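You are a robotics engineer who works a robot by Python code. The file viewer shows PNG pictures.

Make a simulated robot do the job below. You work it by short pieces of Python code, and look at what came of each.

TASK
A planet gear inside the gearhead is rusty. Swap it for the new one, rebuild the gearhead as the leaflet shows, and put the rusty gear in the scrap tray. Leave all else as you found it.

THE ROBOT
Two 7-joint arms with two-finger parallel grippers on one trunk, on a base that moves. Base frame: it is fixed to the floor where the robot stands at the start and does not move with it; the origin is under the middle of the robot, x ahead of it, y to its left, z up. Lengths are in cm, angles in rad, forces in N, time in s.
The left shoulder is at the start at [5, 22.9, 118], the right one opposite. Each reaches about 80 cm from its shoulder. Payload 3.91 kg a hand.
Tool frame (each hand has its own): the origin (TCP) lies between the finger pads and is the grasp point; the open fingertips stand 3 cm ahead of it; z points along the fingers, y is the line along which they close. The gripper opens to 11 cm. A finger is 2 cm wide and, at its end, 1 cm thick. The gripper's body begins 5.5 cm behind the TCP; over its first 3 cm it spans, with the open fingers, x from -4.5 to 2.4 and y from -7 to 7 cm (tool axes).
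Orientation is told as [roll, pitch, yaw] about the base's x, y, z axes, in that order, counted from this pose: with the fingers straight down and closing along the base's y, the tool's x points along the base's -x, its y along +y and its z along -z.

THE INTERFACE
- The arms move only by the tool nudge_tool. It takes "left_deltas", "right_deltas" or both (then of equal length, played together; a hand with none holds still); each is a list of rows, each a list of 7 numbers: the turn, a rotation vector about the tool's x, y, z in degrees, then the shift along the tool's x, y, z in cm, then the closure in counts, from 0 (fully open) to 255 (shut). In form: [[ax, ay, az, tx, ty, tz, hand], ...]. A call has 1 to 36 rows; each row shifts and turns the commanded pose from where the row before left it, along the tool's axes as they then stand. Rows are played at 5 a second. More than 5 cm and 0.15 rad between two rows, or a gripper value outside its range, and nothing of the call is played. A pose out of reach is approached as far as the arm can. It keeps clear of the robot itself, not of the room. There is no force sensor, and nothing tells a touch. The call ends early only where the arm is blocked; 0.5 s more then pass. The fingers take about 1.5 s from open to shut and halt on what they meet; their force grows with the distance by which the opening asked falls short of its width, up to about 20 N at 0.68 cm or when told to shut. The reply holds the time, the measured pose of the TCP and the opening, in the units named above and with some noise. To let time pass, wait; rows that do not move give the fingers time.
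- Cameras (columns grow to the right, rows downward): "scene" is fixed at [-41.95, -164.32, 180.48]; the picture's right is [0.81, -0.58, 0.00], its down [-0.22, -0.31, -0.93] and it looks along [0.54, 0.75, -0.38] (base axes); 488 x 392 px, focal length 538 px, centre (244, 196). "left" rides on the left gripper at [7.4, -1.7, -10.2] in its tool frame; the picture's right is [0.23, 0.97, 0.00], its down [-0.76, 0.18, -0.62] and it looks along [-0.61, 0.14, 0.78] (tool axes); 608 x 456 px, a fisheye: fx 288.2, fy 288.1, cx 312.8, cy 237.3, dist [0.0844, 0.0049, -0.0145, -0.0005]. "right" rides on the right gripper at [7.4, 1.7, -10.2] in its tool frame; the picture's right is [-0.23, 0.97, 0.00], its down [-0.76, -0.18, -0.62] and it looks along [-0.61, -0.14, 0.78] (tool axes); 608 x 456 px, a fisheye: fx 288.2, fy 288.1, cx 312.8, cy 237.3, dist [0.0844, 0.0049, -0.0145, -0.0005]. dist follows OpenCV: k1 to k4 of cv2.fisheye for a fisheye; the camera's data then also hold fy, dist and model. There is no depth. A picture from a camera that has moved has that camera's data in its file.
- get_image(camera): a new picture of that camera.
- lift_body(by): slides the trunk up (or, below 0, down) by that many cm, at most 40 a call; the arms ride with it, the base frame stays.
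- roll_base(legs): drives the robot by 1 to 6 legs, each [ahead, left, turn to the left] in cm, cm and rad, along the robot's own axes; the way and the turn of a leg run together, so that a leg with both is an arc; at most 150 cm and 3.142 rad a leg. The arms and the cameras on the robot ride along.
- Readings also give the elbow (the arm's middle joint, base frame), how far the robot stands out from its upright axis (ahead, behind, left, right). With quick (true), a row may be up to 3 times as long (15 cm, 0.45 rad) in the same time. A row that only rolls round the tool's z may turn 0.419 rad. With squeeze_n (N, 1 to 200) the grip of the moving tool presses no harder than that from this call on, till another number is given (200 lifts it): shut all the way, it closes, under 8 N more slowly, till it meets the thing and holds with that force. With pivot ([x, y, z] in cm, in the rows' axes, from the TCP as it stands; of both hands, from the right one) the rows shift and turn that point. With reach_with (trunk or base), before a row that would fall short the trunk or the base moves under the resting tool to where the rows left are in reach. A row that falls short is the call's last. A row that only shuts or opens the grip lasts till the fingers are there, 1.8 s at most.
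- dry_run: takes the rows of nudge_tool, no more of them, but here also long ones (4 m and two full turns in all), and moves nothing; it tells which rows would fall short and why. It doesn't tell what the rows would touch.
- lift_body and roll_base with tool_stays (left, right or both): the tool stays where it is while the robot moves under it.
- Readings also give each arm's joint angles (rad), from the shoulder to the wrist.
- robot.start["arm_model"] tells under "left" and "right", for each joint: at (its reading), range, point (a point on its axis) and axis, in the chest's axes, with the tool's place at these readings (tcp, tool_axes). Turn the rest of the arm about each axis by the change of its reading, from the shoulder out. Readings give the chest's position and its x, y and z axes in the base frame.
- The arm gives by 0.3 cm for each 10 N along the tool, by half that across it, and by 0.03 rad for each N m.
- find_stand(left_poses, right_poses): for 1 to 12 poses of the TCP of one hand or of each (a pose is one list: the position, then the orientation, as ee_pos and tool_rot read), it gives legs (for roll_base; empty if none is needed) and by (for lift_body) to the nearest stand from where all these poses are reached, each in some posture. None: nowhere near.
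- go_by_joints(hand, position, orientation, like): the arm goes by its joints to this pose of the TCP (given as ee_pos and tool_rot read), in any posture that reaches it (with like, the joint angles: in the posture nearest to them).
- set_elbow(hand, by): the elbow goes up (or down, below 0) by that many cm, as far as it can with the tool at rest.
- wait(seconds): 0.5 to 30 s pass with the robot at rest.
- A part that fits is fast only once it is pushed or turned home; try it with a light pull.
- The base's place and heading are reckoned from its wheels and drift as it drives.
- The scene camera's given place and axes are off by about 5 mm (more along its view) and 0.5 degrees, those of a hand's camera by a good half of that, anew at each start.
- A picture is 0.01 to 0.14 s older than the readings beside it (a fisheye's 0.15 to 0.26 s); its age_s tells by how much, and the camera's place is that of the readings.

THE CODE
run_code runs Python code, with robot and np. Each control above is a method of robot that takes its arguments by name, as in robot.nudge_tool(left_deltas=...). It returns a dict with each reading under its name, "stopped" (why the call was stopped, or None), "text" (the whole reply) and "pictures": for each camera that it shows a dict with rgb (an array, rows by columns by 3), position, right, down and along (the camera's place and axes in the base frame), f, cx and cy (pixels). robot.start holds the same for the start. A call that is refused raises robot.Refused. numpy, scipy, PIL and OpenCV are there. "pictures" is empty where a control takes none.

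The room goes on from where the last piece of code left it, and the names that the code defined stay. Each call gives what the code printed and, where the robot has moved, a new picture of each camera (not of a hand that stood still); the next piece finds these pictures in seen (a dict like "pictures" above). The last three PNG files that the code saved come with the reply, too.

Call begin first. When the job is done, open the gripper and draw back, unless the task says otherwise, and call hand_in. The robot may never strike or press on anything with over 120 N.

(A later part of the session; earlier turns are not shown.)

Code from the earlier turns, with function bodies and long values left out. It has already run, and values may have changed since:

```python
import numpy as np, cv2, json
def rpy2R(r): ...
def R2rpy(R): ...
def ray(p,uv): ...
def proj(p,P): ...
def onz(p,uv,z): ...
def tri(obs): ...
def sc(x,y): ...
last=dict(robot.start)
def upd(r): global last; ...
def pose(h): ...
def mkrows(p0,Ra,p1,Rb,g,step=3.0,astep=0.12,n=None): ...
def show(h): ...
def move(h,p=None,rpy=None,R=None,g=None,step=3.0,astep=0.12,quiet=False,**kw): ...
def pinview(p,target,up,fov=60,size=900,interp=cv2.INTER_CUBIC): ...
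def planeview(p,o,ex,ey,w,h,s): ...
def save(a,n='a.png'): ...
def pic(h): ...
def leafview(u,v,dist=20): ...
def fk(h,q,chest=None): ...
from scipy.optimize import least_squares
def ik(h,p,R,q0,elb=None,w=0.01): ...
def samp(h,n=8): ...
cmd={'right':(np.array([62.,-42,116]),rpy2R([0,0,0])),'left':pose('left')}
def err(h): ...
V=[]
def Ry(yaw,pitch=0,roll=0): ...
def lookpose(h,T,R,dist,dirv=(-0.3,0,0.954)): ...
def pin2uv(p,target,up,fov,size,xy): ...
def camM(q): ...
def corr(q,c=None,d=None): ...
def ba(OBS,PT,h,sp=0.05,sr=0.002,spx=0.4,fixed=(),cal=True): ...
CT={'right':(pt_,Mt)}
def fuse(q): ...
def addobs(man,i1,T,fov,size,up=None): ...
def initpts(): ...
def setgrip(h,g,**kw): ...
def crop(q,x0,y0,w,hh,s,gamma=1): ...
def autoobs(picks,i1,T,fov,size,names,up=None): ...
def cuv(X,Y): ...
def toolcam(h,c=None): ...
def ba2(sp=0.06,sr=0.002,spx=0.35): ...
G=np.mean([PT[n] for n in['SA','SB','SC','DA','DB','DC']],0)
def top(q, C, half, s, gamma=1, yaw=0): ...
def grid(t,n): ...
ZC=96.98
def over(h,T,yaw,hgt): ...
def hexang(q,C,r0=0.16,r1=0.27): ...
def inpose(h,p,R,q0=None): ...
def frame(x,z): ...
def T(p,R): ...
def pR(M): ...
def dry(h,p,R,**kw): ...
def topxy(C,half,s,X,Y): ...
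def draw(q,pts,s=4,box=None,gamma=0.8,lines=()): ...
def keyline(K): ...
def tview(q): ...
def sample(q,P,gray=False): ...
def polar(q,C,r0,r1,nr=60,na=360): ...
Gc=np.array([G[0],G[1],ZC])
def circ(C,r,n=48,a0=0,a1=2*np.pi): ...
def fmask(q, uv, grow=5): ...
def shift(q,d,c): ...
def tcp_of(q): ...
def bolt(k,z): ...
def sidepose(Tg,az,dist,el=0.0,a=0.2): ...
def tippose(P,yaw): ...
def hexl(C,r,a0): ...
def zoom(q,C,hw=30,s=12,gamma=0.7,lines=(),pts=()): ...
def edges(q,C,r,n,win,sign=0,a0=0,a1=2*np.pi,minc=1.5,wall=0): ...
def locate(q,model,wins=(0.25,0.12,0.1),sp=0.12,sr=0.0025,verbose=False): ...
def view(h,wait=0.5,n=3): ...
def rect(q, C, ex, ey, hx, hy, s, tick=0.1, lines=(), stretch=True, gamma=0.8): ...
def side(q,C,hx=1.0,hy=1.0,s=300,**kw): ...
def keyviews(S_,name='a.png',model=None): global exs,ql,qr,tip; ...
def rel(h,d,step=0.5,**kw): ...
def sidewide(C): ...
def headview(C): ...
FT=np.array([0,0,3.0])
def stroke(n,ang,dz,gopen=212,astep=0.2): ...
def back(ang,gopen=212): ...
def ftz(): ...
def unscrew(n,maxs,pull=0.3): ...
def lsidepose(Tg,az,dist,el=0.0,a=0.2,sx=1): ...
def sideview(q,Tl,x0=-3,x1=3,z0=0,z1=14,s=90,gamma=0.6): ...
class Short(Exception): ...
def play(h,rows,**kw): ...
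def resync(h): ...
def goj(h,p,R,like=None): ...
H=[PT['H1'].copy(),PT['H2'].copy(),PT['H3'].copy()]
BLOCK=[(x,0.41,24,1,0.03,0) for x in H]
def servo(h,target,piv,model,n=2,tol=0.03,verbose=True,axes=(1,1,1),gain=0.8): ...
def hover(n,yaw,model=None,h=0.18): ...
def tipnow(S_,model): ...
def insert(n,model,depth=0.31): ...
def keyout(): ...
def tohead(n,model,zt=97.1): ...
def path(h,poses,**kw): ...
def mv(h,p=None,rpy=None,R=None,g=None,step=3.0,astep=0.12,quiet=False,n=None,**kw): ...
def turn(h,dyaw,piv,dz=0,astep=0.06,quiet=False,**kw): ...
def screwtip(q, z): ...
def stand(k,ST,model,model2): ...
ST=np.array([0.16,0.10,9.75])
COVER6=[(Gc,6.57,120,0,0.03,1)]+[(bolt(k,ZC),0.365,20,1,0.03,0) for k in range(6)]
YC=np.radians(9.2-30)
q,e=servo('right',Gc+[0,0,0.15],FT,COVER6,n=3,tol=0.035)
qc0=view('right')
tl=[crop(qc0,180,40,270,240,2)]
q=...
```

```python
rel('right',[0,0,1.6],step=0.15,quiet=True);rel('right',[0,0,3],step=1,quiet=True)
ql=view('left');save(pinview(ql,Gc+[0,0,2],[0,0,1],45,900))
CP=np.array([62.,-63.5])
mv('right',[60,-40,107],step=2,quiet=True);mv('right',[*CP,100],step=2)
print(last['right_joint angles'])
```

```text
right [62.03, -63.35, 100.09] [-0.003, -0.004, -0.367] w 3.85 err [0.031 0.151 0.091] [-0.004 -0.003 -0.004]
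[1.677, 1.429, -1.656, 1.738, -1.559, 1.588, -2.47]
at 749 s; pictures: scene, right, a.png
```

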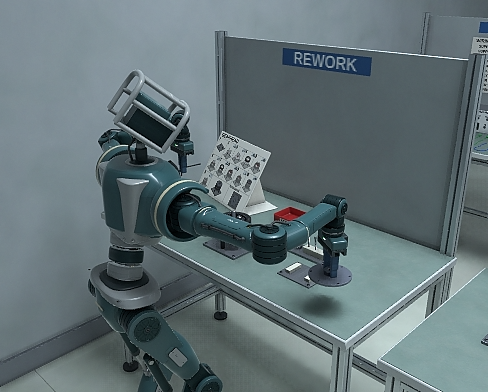

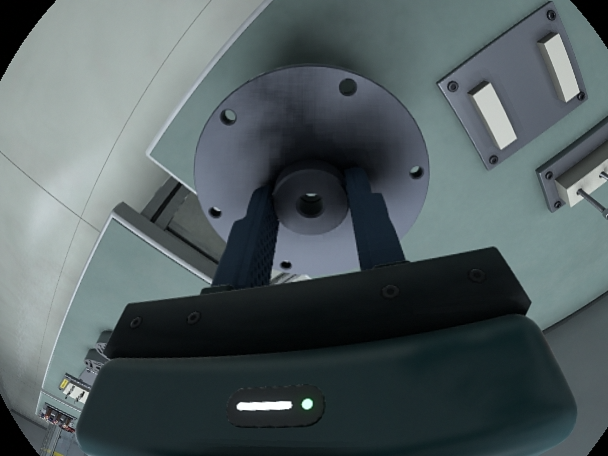

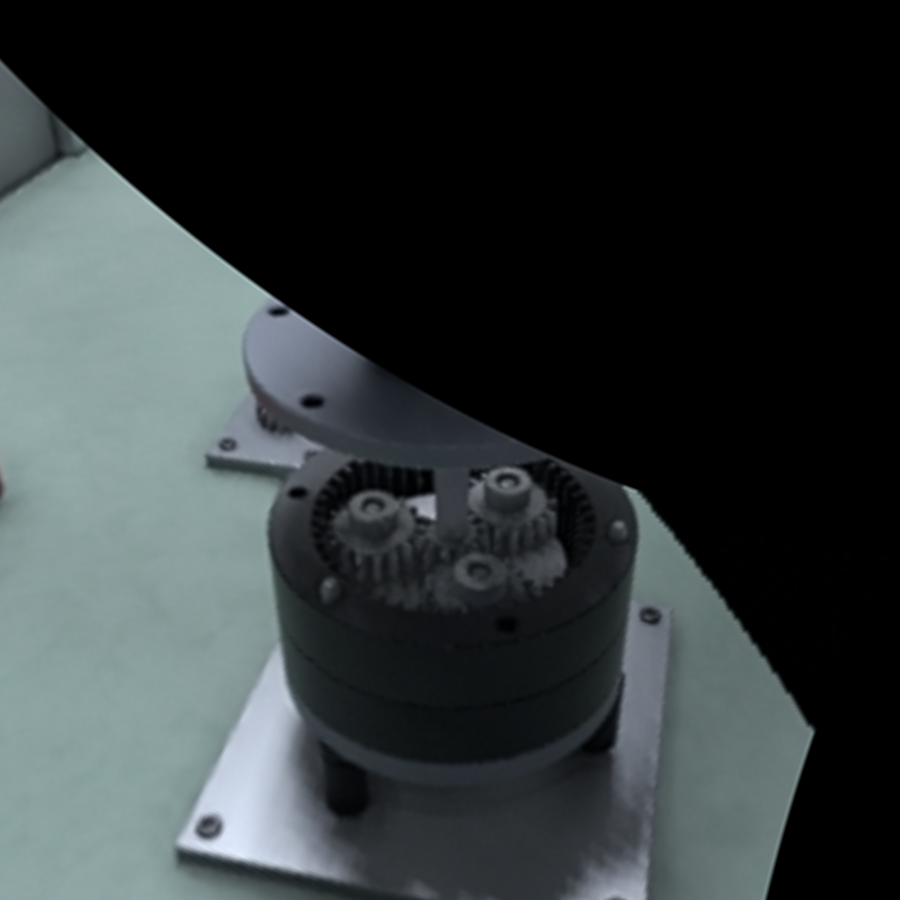

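```python
mv('right',[*CP,90.2],step=1.5)
def touchdown(h,maxd,step=0.15,thr=0.22):
    e0=np.mean([err(h)[0][2]]);log=[]
    for i in range(int(maxd/step)):
        rel(h,[0,0,-step],step=0.08,quiet=True);upd(robot.wait(seconds=0.5));q=pic(h)
        # two independent readings of the height: the TCP reading and the camera's place
        z2=(q['position']-cmd[h][1]@CT[h][0])[2]-cmd[h][0][2];e=(err(h)[0][2]+z2)/2;log.append(e)
        print('cmd z %.2f lag %.2f'%(cmd[h][0][2],e),err(h)[1]*1e3)
        if e>thr and len(log)>1 and log[-2]>thr-0.17: return True
    return False
print(touchdown('right',2.0))
```

```text
right [62.12, -63.38, 90.14] [-0.003, -0.003, -0.365] w 3.85 err [ 0.121  0.121 -0.059] [-0.004 -0.002 -0.002]
cmd z 90.05 lag 0.04 [-3.293 -3.026 -2.026]
cmd z 89.90 lag 0.05 [-3.293 -3.026 -2.026]
cmd z 89.75 lag 0.05 [-3.871 -1.737 -1.027]
cmd z 89.60 lag 0.04 [-4.23  -2.666 -4.028]
cmd z 89.45 lag 0.13 [-3.647 -3.962 -1.027]
cmd z 89.30 lag 0.05 [-3.872 -1.734 -3.027]
cmd z 89.15 lag 0.09 [-5.161 -2.316 -1.03 ]
cmd z 89.00 lag 0.12 [-4.229 -2.668 -3.028]
cmd z 88.85 lag 0.18 [-5.163 -2.311 -3.03 ]
cmd z 88.70 lag 0.22 [-3.651 -3.959 -3.027]
cmd z 88.55 lag 0.36 [-3.073 -5.249 -3.025]
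True
at 764 s; pictures: scene, right
```

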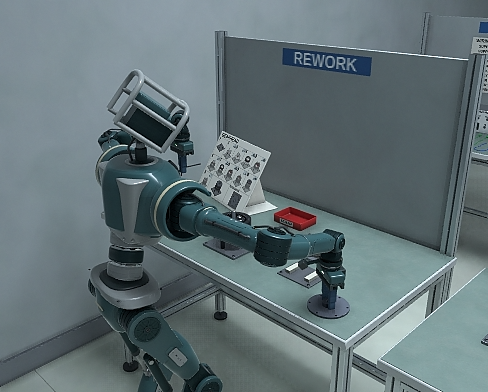

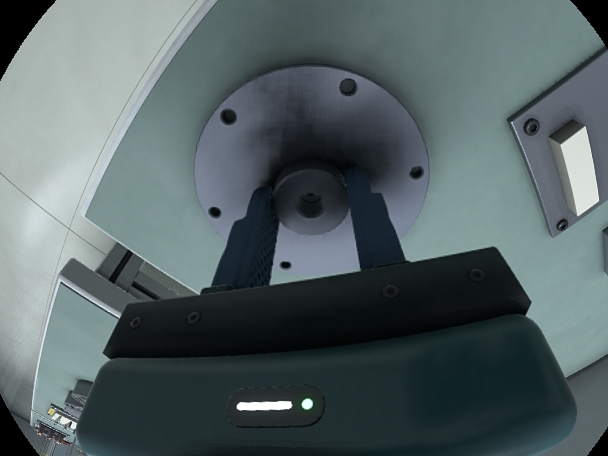

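```python
rel('right',[0,0,0.25],quiet=True);setgrip('right',130);COVER_REST=(cmd['right'][0].copy(),cmd['right'][1].copy())
rel('right',[0,0,2],step=1,quiet=True);rel('right',[0,0,12],step=3,quiet=True);setgrip('right',0)
mv('right',[62,-30,108],R=Ry(0),quiet=True)
i3=len(V);GI=np.array([G[0],G[1],95.5])
for yaw,pit,dist in [(0.8,0.0,19),(0,0.3,18),(-1.3,0,19),(-1.6,0.3,18),(-2.6,0,19),(-3.9,0,19)]:
    R=Ry(yaw,pit);p=lookpose('right',GI,R,dist);p[2]=max(p[2],104)
    mv('right',p,R=R,astep=0.14,quiet=True);view('right')
save(grid([top(corr(q),GI,7,46,0.7) for q in V[i3:]],3))
```

```text
at 788 s; pictures: scene, right, a.png
```

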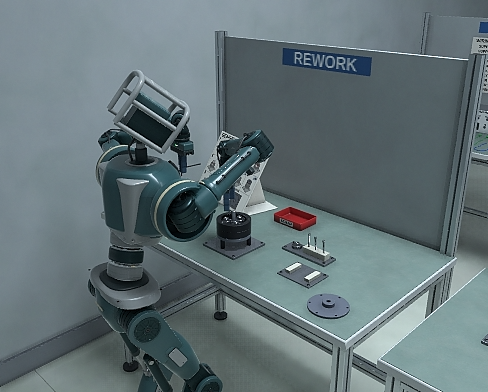

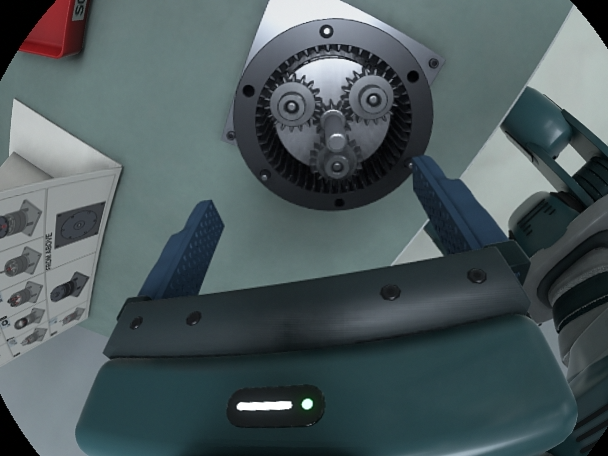

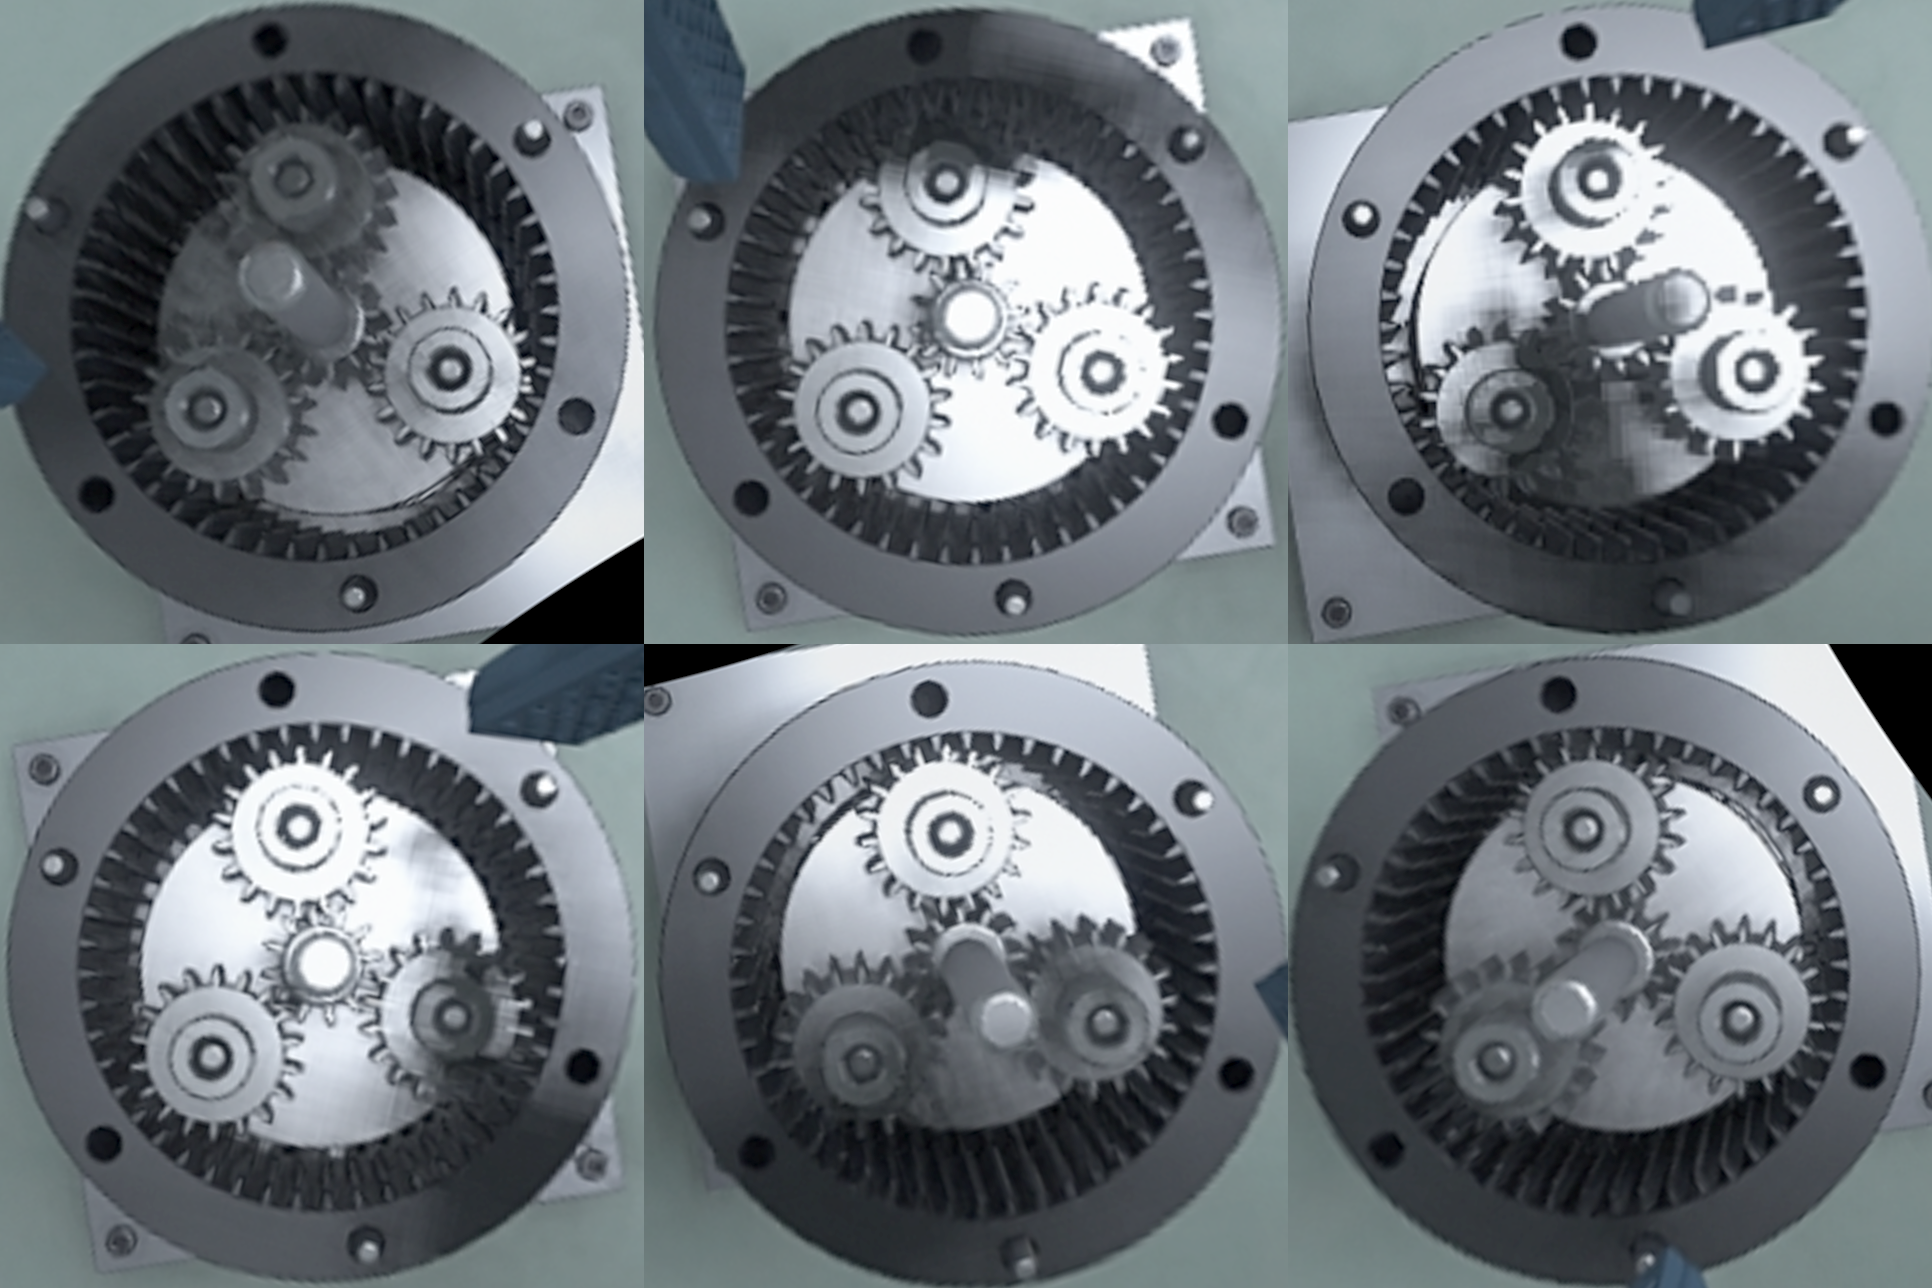

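```python
ZR=96.3
def ringmodel(z): return [(np.array([G[0],G[1],z]),6.57,120,0,0.03,1)]+[(bolt(k,z),0.36,20,1,0.03,0) for k in(0,2,4)]
def circfit(qs,C,r,sign=0,win=0.15,n=36,wall=0,freez=True):
    x=np.r_[C,r].astype(float)
    for w in (win,win*0.6,win*0.5):
        E=[(q,edges(q,x[:3],x[3],n,w,sign,wall=wall)) for q in qs]
        def f(y): return np.concatenate([(np.linalg.norm(onz(q,uv,y[2])[:,:2]-y[:2],axis=1)-y[3])/0.03 for q,uv in E if len(uv)]+[[(y[2]-C[2])/(3 if freez else 0.001)]])
        s=least_squares(f,x,loss='cauchy');x=s.x
    return x,np.median(np.abs(s.fun))*0.03
Q0=[corr(q) for q in V[i3:i3+6]]
print('rim',circfit(Q0,np.array([G[0],G[1],ZR]),6.57,0,0.25,120,1))
for k in(0,2,4): print('hole',circfit(Q0,bolt(k,ZR),0.36,1,0.18),bolt(k,ZR))
RING2=ringmodel(ZR)
Q=[locate(q,RING2,verbose=True) for q in Q0]
PA=np.radians([9.2,129.2,249.2])
PC=[np.array([G[0]+3*np.cos(a),G[1]+3*np.sin(a),0]) for a in PA]
save(grid([top(Q[i],PC[k]+[0,0,95.9],2.3,68,0.7) for k in range(3) for i in range(6)],6))
```

```text
rim (array([ 62.341, -11.892,  96.158,   6.614]), np.float64(0.027241064091151568))
hole (array([ 68.117, -10.965,  96.307,   0.386]), np.float64(0.021355403825491892)) [ 68.133 -10.93   96.3  ]
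hole (array([58.656, -7.37 , 96.298,  0.38 ]), np.float64(0.02006551504876195)) [58.645 -7.326 96.3  ]
hole (array([ 60.272, -17.388,  96.241,   0.376]), np.float64(0.02175988521283903)) [ 60.267 -17.345  96.3  ]
locate [0.049 0.011 0.019] [ 0.822 -0.734  0.434] [108, 20, 20, 20] med 0.18
locate [ 0.001  0.047 -0.016] [-0.015 -0.209  0.51 ] [107, 20, 20, 20] med 0.22
locate [0.01  0.045 0.045] [-0.326 -1.229 -0.504] [109, 20, 20, 20] med 0.34
locate [ 0.021 -0.045 -0.026] [-0.564 -0.191  0.48 ] [110, 20, 20, 20] med 0.29
locate [-0.016  0.031  0.033] [-0.09   0.532 -0.599] [109, 20, 20, 20] med 0.25
locate [-0.058  0.05  -0.03 ] [ 0.456  0.806 -1.18 ] [112, 20, 20, 20] med 0.19
at 788 s; pictures: a.png
```

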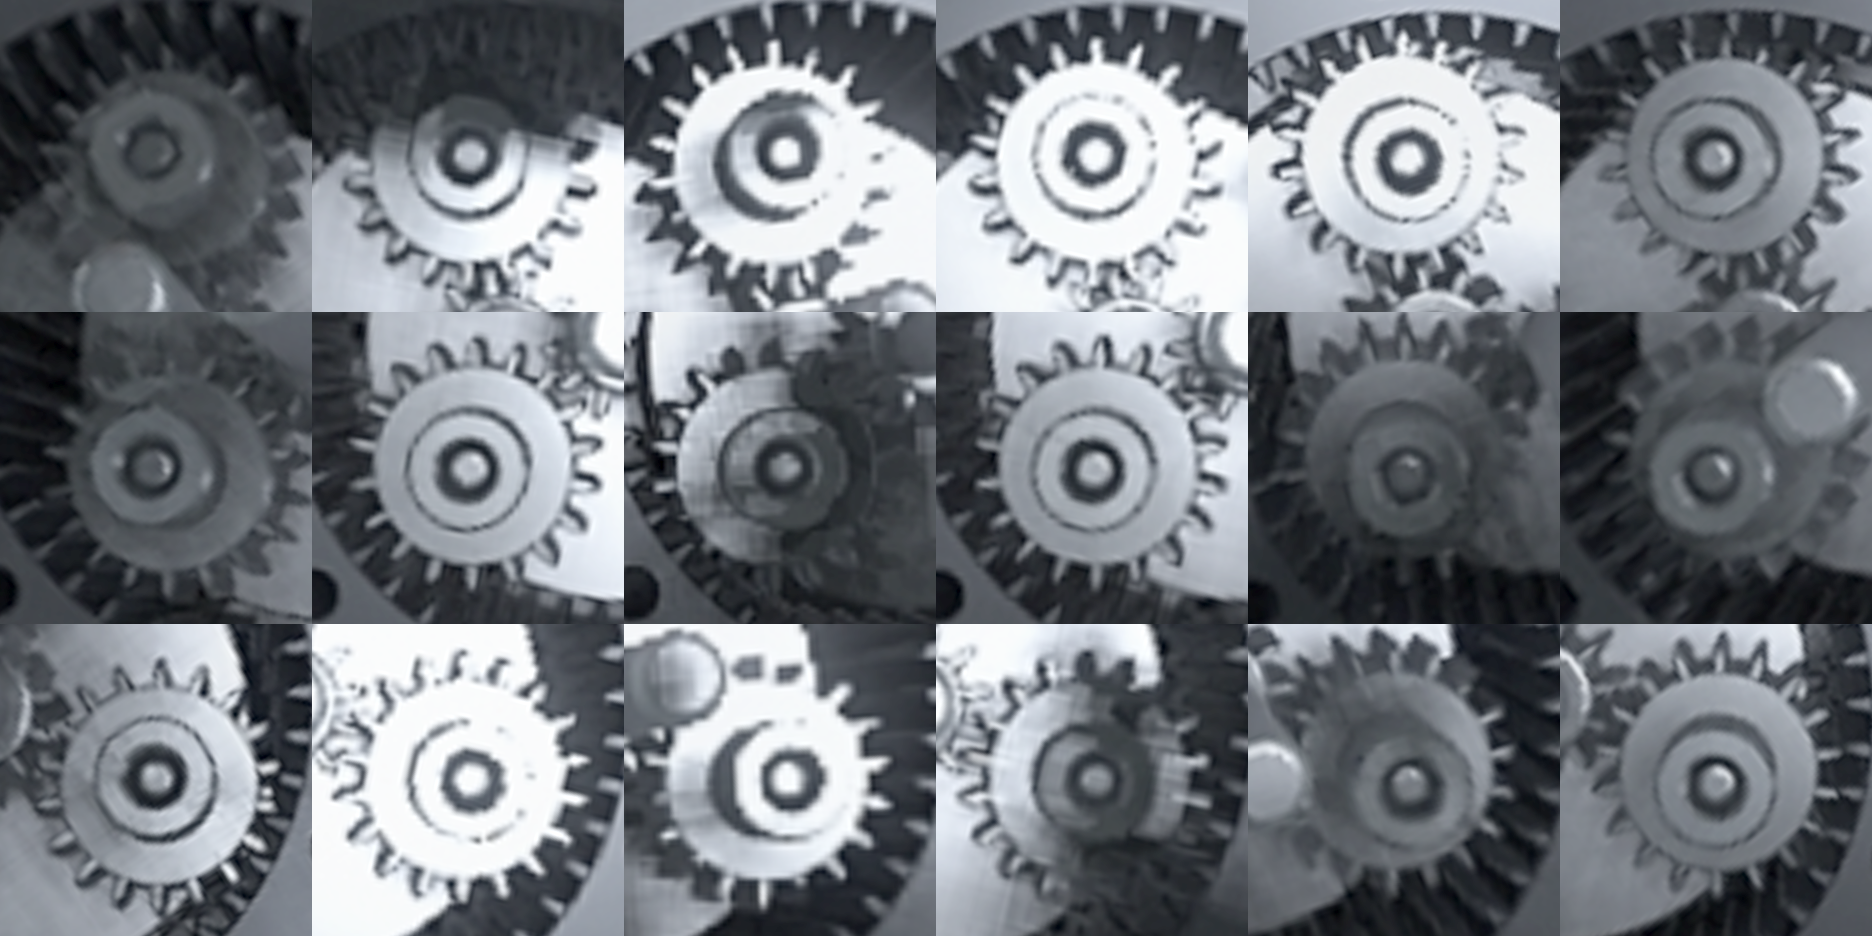

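```python
for k in range(3):
    print('bore',circfit(Q,PC[k]+[0,0,96.1],0.45,1,0.15),'\n pin',circfit(Q,PC[k]+[0,0,96.0],0.2,-1,0.1),'\n root',circfit(Q,PC[k]+[0,0,95.2],1.48,-1,0.15,72))
print('shaft',circfit(Q,np.array([G[0],G[1],99.3]),0.5,-1,0.15))
def zscan(Q,C,r0,r1,zs):
    u,v=np.meshgrid(np.arange(-r1,r1,0.04),np.arange(-r1,r1,0.04));m=(np.hypot(u,v)>r0)&(np.hypot(u,v)<r1);out=[]
    for z in zs:
        P=np.stack([C[0]+u,C[1]+v,0*u+z],-1);A=[]
        for q in Q:
            I=np.log(sample(q,P,True).clip(1)+10);I=I-cv2.GaussianBlur(I,(0,0),3);I=I[m];A.append((I-I.mean())/I.std())
        A=np.array(A);c=A@A.T/A.shape[1];out.append((c.sum()-len(Q))/(len(Q)**2-len(Q)))
    return np.array(out)
zs=np.arange(93.2,96.8,0.1)
for k in range(3):
    for nm,r0,r1 in(('teeth',1.4,1.95),('hub',0.3,0.95)):
        s=zscan(Q,PC[k],r0,r1,zs);print(k,nm,zs[s.argmax()].round(2),s.max().round(2))
s=zscan(Q,G,0.8,1.4,zs);print('sun',zs[s.argmax()],s.round(2))
s=zscan(Q,G,4.6,5.2,zs);print('ringteeth',zs[s.argmax()],s.round(2))
print('carrier edge',circfit([Q[0],Q[2],Q[4],Q[5]],np.array([G[0],G[1],93.7]),4.2,-1,0.25,120))
save(np.hstack([top(Q[i],[G[0],G[1],93.8],5.2,60,0.6) for i in (0,2,5)]))
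```

```text
bore (array([ 65.291, -11.396,  96.315,   0.473]), np.float64(0.014201242280224846)) 
 pin (array([ 65.304, -11.416,  96.077,   0.225]), np.float64(0.011419700024794782)) 
 root (array([ 65.297, -11.398,  95.425,   1.479]), np.float64(0.016750407905666065))
bore (array([60.446, -9.548, 96.119,  0.455]), np.float64(0.027374530551938836)) 
 pin (array([60.467, -9.583, 96.12 ,  0.235]), np.float64(0.0166000821351103)) 
 root (array([60.45 , -9.559, 95.411,  1.475]), np.float64(0.017189101340850388))
bore (array([ 61.281, -14.673,  96.289,   0.473]), np.float64(0.015559097121199215)) 
 pin (array([ 61.302, -14.686,  96.073,   0.22 ]), np.float64(0.013079657777740866)) 
 root (array([ 61.283, -14.674,  95.396,   1.478]), np.float64(0.015141220326305493))
shaft (array([ 62.426, -11.918,  99.494,   0.44 ]), np.float64(0.01600891136447563))
0 teeth 95.4 0.37
0 hub 96.2 0.61
1 teeth 95.4 0.39
1 hub 96.1 0.61
2 teeth 95.4 0.48
2 hub 96.2 0.66
sun 95.49999999999987 [ 0.01  0.02  0.03  0.04  0.05  0.05  0.04  0.04  0.03  0.02  0.03  0.04  0.05  0.06  0.06  0.05  0.03  0.02  0.03  0.05  0.1   0.18  0.25  0.29  0.27  0.19
  0.1   0.03 -0.   -0.01  0.01  0.03  0.04  0.04  0.03  0.02]
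ringteeth 96.29999999999983 [ 0.05  0.05  0.04  0.04  0.03  0.02  0.01  0.   -0.   -0.    0.    0.01  0.01  0.01  0.01  0.01  0.    0.01  0.03  0.06  0.09  0.1   0.08  0.04  0.02  0.
  0.02  0.06  0.16  0.32  0.51  0.63  0.61  0.46  0.27  0.12]
carrier edge (array([ 62.346, -11.868,  94.235,   4.121]), np.float64(0.016151065334196524))
at 788 s; pictures: a.png
```

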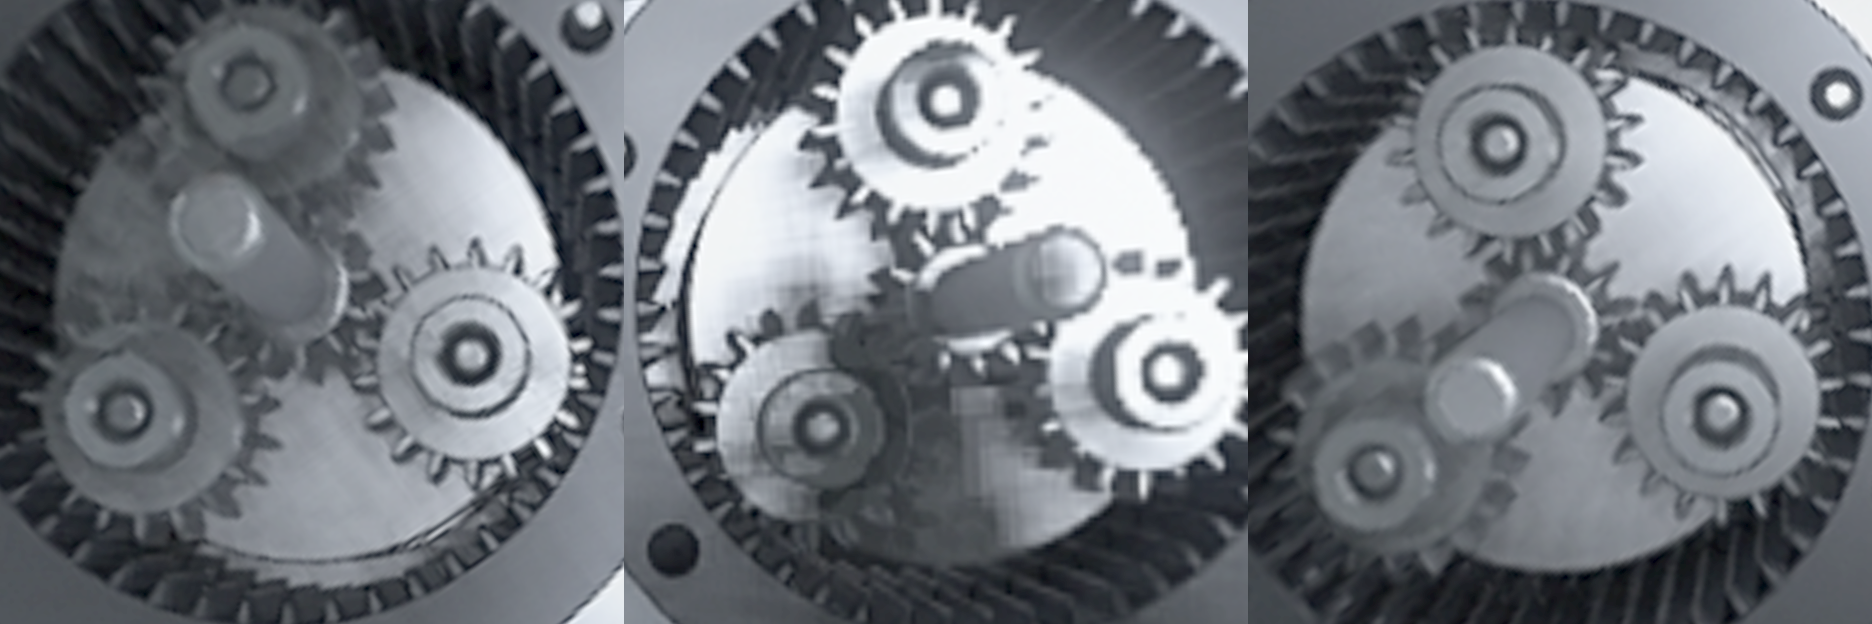

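```python
def phase(qs,C,N,r0,r1,amask=None):
    # angle (deg, modulo the pitch) of the bright tooth crests about C
    a=np.linspace(0,2*np.pi,N*16,endpoint=False);rs=np.linspace(r0,r1,5);out=[]
    P=np.array(C)+np.stack([rs[:,None]*np.cos(a),rs[:,None]*np.sin(a),0*rs[:,None]*a],-1)
    for q in qs:
        I=np.log(sample(q,P,True).clip(1)+10).mean(0);k=np.ones(16)/16
        I=I-np.convolve(np.r_[I[-8:],I,I[:7]],k,'valid');m=~fmask(q,proj(q,P[2]))
        if amask is not None: m&=amask(a)
        out.append((I*m*np.exp(1j*N*a)).sum()/max(m.sum(),1))
    out=np.array(out);pit=360/N
    return round(float(np.degrees(np.angle(out.sum()))/N%pit),2),(np.degrees(np.angle(out))/N%pit).round(1),np.abs(out).round(3)
print('ring',phase(Q,[G[0],G[1],96.3],48,4.75,5.0))
for k in range(3): print('planet',k,phase(Q,PC[k]+[0,0,95.4],18,1.6,1.85,lambda a:np.cos(a-PA[k])>0.3))
print('sun',phase(Q,[G[0],G[1],95.45],12,1.0,1.25))
mv('right',[*G[:2],106],R=Ry(-2.6),astep=0.14,quiet=True);mv('right',R=Ry(-1.3),astep=0.14,quiet=True);mv('right',R=Ry(0.16),astep=0.14,quiet=True)
setgrip('right',195)
SUNC=np.array([G[0]+0.04,G[1]-0.03,97.3])
mv('right',SUNC+[0,0,5.5],step=1,quiet=True)
servo('right',SUNC+[0,0,2.5],FT,RING2,n=1)
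rel('right',[0,0,-2.5],step=0.5,quiet=True)
q,e=servo('right',SUNC,FT,RING2,n=2,tol=0.04)
setgrip('right',220);print(setgrip('right',255));qs0=view('right')
rel('right',[0,0,0.8],step=0.1);qs1=view('right')
rel('right',[0,0,1.6],step=0.2);qs2=view('right')
save(np.hstack([crop(x,220,70,180,180,3.5,0.7) for x in(qs0,qs1,qs2)]))
```

```text
ring (1.72, array([1.7, 1.8, 1.6, 1.6, 1.8, 1.9]), array([0.187, 0.143, 0.2  , 0.175, 0.186, 0.168]))
planet 0 (19.03, array([18.8,  9. , 19.3, 18.7, 19.2, 19.2]), array([0.144, 0.039, 0.381, 0.324, 0.101, 0.132]))
planet 1 (19.49, array([ 0.1, 19.7, 17.6, 19.8, 19. , 20. ]), array([0.19 , 0.246, 0.125, 0.215, 0.098, 0.098]))
planet 2 (19.19, array([19.1, 19.5, 19.1, 18.6, 19.1, 19.4]), array([0.244, 0.318, 0.366, 0.112, 0.258, 0.256]))
sun (7.09, array([9.8, 3.2, 6.1, 1.3, 7.6, 8.9]), array([0.027, 0.016, 0.088, 0.007, 0.084, 0.032]))
servo err [ 0.043  0.072 -0.003]
servo err [ 0.076 -0.061  0.034]
servo err [ 0.022 -0.052  0.006]
servo err [ 0.019 -0.047  0.016]
servo err [-0.061  0.014  0.012]
1.08
right [62.28, -11.82, 101.07] [0.003, 0.001, 0.163] w 1.08 err [-0.042  0.06  -0.023] [0.003 0.001 0.003]
right [62.47, -11.93, 102.81] [0.003, 0.001, 0.163] w 1.08 err [ 0.148 -0.05   0.117] [0.003 0.001 0.003]
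at 811 s; pictures: scene, right, a.png
```

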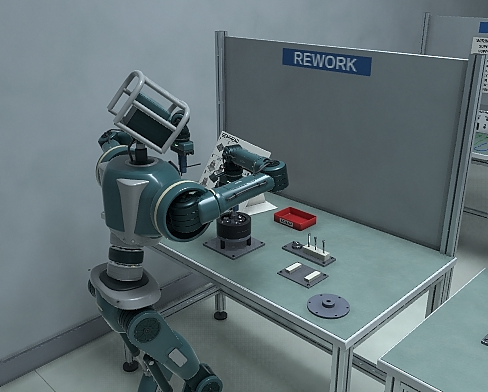

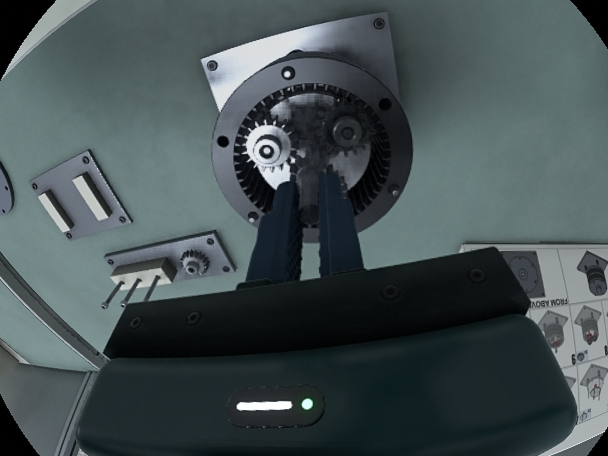

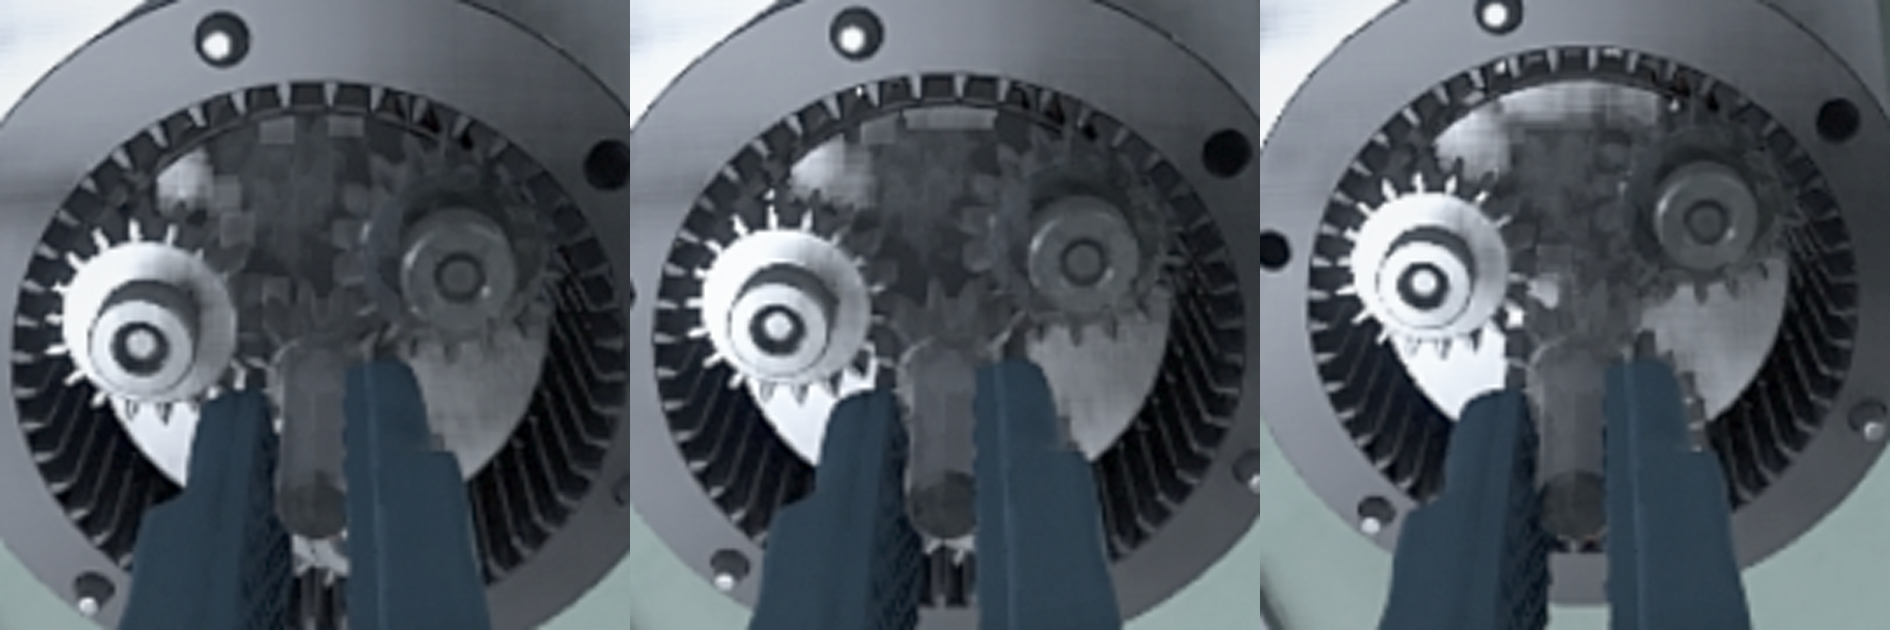

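```python
rel('right',[0,0,3.5],step=1,quiet=True)
p,R=lsidepose([62.3,-12,97.5],np.radians(-100),27,0.08,sx=-1);LSIDE=(p,R);print(p)
mv('left',[60,14,110],R=Ry(1.5),astep=0.14,quiet=True);mv('left',R=Ry(2.9),astep=0.14,quiet=True)
dry('left',p+[0,6,5],R)
mv('left',p+[0,6,5],R=R,quiet=True);mv('left',p,step=2);print(last['left_joint angles'])
ql=view('left')
save(side(ql,[G[0],G[1],100],7,5,110,stretch=False,gamma=0.6)[0])
```

```text
[ 59.964   4.11  100.133]
every row is in reach
left [60.25, 3.95, 100.07] [1.493, 0.018, -3.114] w 0.45 err [ 0.287 -0.16  -0.063] [-0.001 -0.002  0.003]
[0.908, 1.318, -1.356, 1.813, -0.127, 1.021, -0.412]
at 822 s; pictures: scene, right, left, a.png
```

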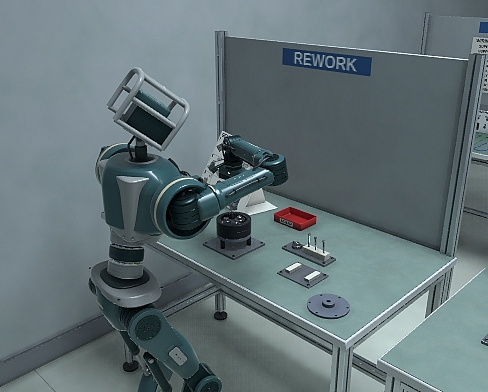

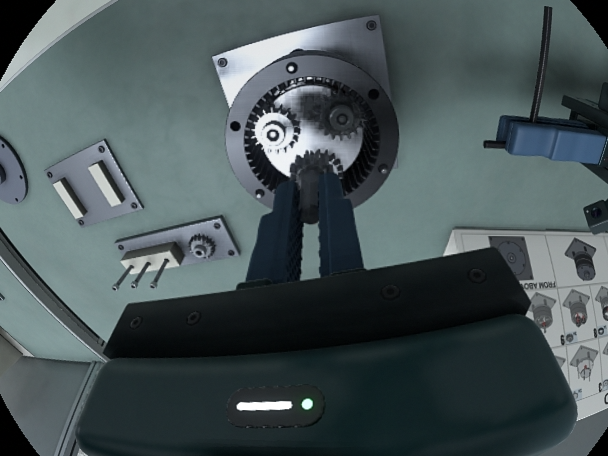

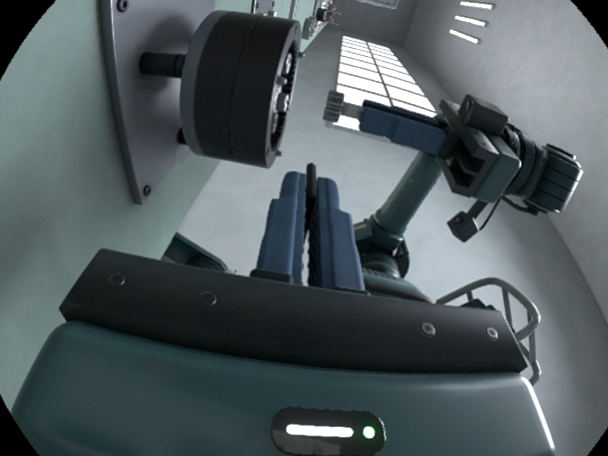

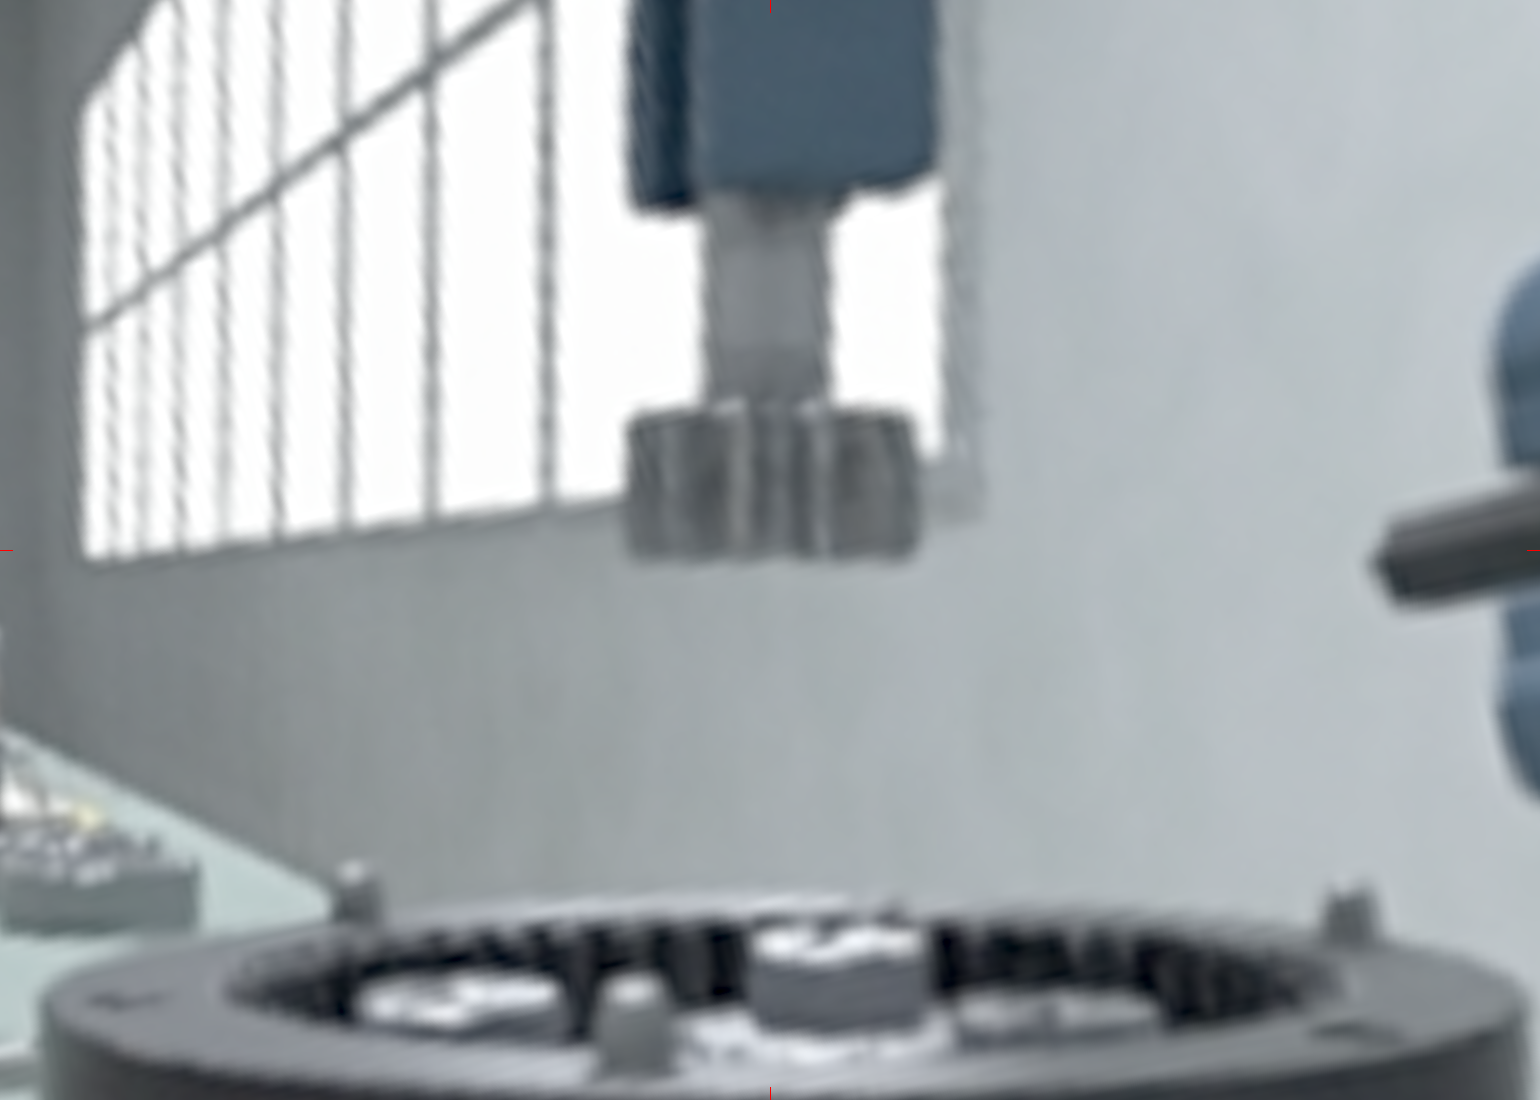

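```python
ZT=85.12
def lag(h):
    q=pic(h);z2=(q['position']-cmd[h][1]@CT[h][0])[2]-cmd[h][0][2];return (err(h)[0][2]+z2)/2
def setdown(xy,below,gopen,h='right',zsurf=None):
    z=(ZT if zsurf is None else zsurf)+below
    mv(h,[*xy,z+2.5],step=2,quiet=True);mv(h,[*xy,z+0.45],step=0.5,quiet=True);upd(robot.wait(seconds=0.5));l0=lag(h);L=[]
    for i in range(8):
        rel(h,[0,0,-0.12],step=0.06,quiet=True);upd(robot.wait(seconds=0.5));L.append(round(lag(h)-l0,2))
        if L[-1]>0.17 and i>1: break
    print('lag',l0,L,'cmd z',cmd[h][0][2],'expected',z)
    rel(h,[0,0,max(L[-1]-0.08,0)],quiet=True)
    rest=(cmd[h][0].copy(),cmd[h][1].copy());setgrip(h,gopen);q=view(h)
    rel(h,[0,0,2.5],step=0.8,quiet=True);return rest,q
REST={}
mv('right',[58,-30,107],quiet=True);mv('right',[55,-46,100],quiet=True)
REST['sun'],q=setdown([55,-46],6.2,195)
rel('right',[0,0,4],step=2,quiet=True);save(zoom(view('right'),np.array([55,-46,87]),50,7))
```

```text
lag 0.20558969400021 [np.float64(-0.08), np.float64(-0.1), np.float64(-0.14), np.float64(-0.05), np.float64(-0.13), np.float64(-0.02), np.float64(0.08), np.float64(0.2)] cmd z 90.81360238352529 expected 91.32000000000001
at 843 s; pictures: scene, right, a.png
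```

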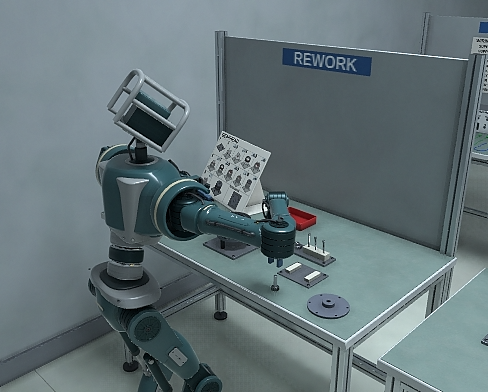

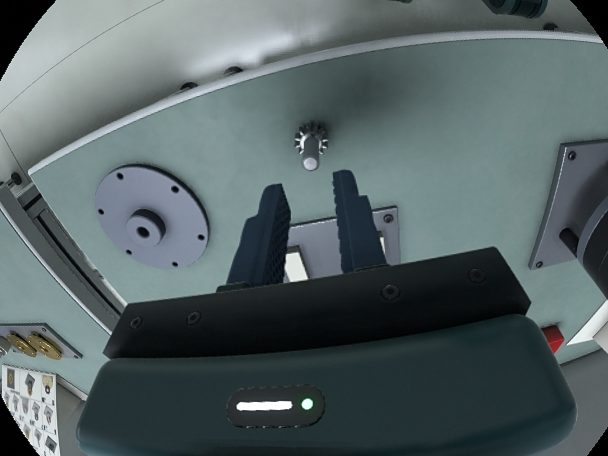

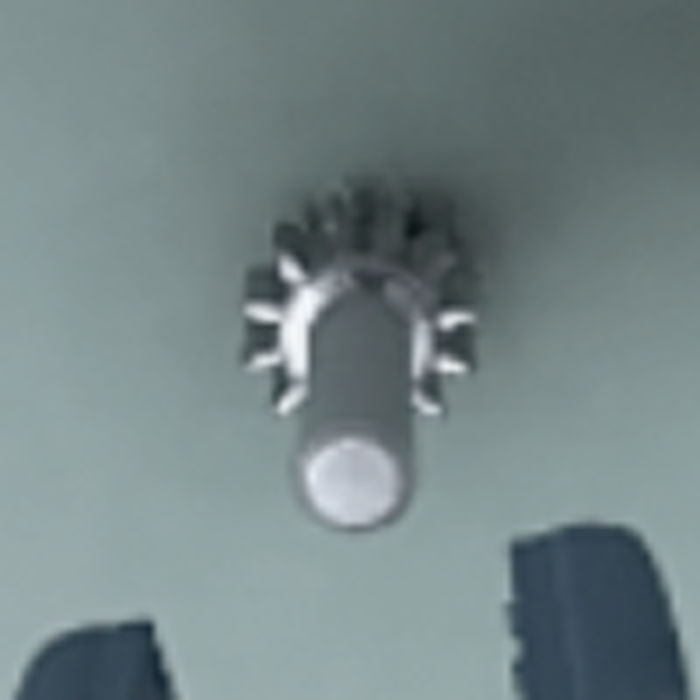

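```python
def yawof(h): return float(R2rpy(cmd[h][1])[2])
def toyaw(h,yaw,p=None,astep=0.14):
    # turn the upright tool to this yaw by the way that keeps joint 7 in range
    s=-1 if h=='right' else 1;q7=last[h+'_joint angles'][6];d=(yaw-yawof(h)+np.pi)%(2*np.pi)-np.pi
    d=min([d,d-2*np.pi,d+2*np.pi],key=lambda x:abs(q7+s*x)+0.05*abs(x))
    p0=cmd[h][0];p1=p0 if p is None else np.array(p,float);y0=yawof(h)
    n=max(1,int(np.ceil(max(abs(d)/astep,np.linalg.norm(p1-p0)/3))))
    path(h,[(p0+(p1-p0)*i/n,Ry(y0+d*i/n)) for i in range(1,n+1)])
HUBP=np.array([-0.3,0,3.0])
def gripplanet(C,yaw,zface,model,gopen=203):
    setgrip('right',gopen)
    mv('right',[*C[:2],max(cmd['right'][0][2],104)],quiet=True);toyaw('right',yaw)
    tg=np.array([C[0],C[1],zface+0.12]);R=cmd['right'][1]
    mv('right',tg+[0,0,1.6]-R@HUBP,step=1.5,quiet=True)
    servo('right',tg+[0,0,1.6],HUBP,model,n=2,tol=0.05)
    rel('right',[0,0,-1.6],step=0.3,quiet=True)
    q,e=servo('right',tg,HUBP,model,n=1,tol=0.05)
    w=setgrip('right',255);q1=view('right');print('w',w);assert 1.4<w<1.9
    rel('right',[0,0,1.0],step=0.1,quiet=True);q2=view('right');print(err('right'))
    rel('right',[0,0,1.6],step=0.2,quiet=True);q3=view('right')
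    save(np.hstack([crop(x,230,90,160,160,3,0.7) for x in(q,q1,q2,q3)]))
rel('right',[0,0,8],step=3,quiet=True)
gripplanet(PC[0],PA[0],95.4,RING2)
```

```text
servo err [ 0.095  0.032 -0.071]
servo err [0.097 0.029 0.044]
servo err [-0.036  0.001  0.044]
servo err [-0.141  0.043  0.002]
servo err [ 0.085 -0.003  0.007]
w 1.71
(array([0.143, 0.003, 0.007]), array([ 0.   , -0.   ,  0.002]))
at 863 s; pictures: scene, right, a.png
```

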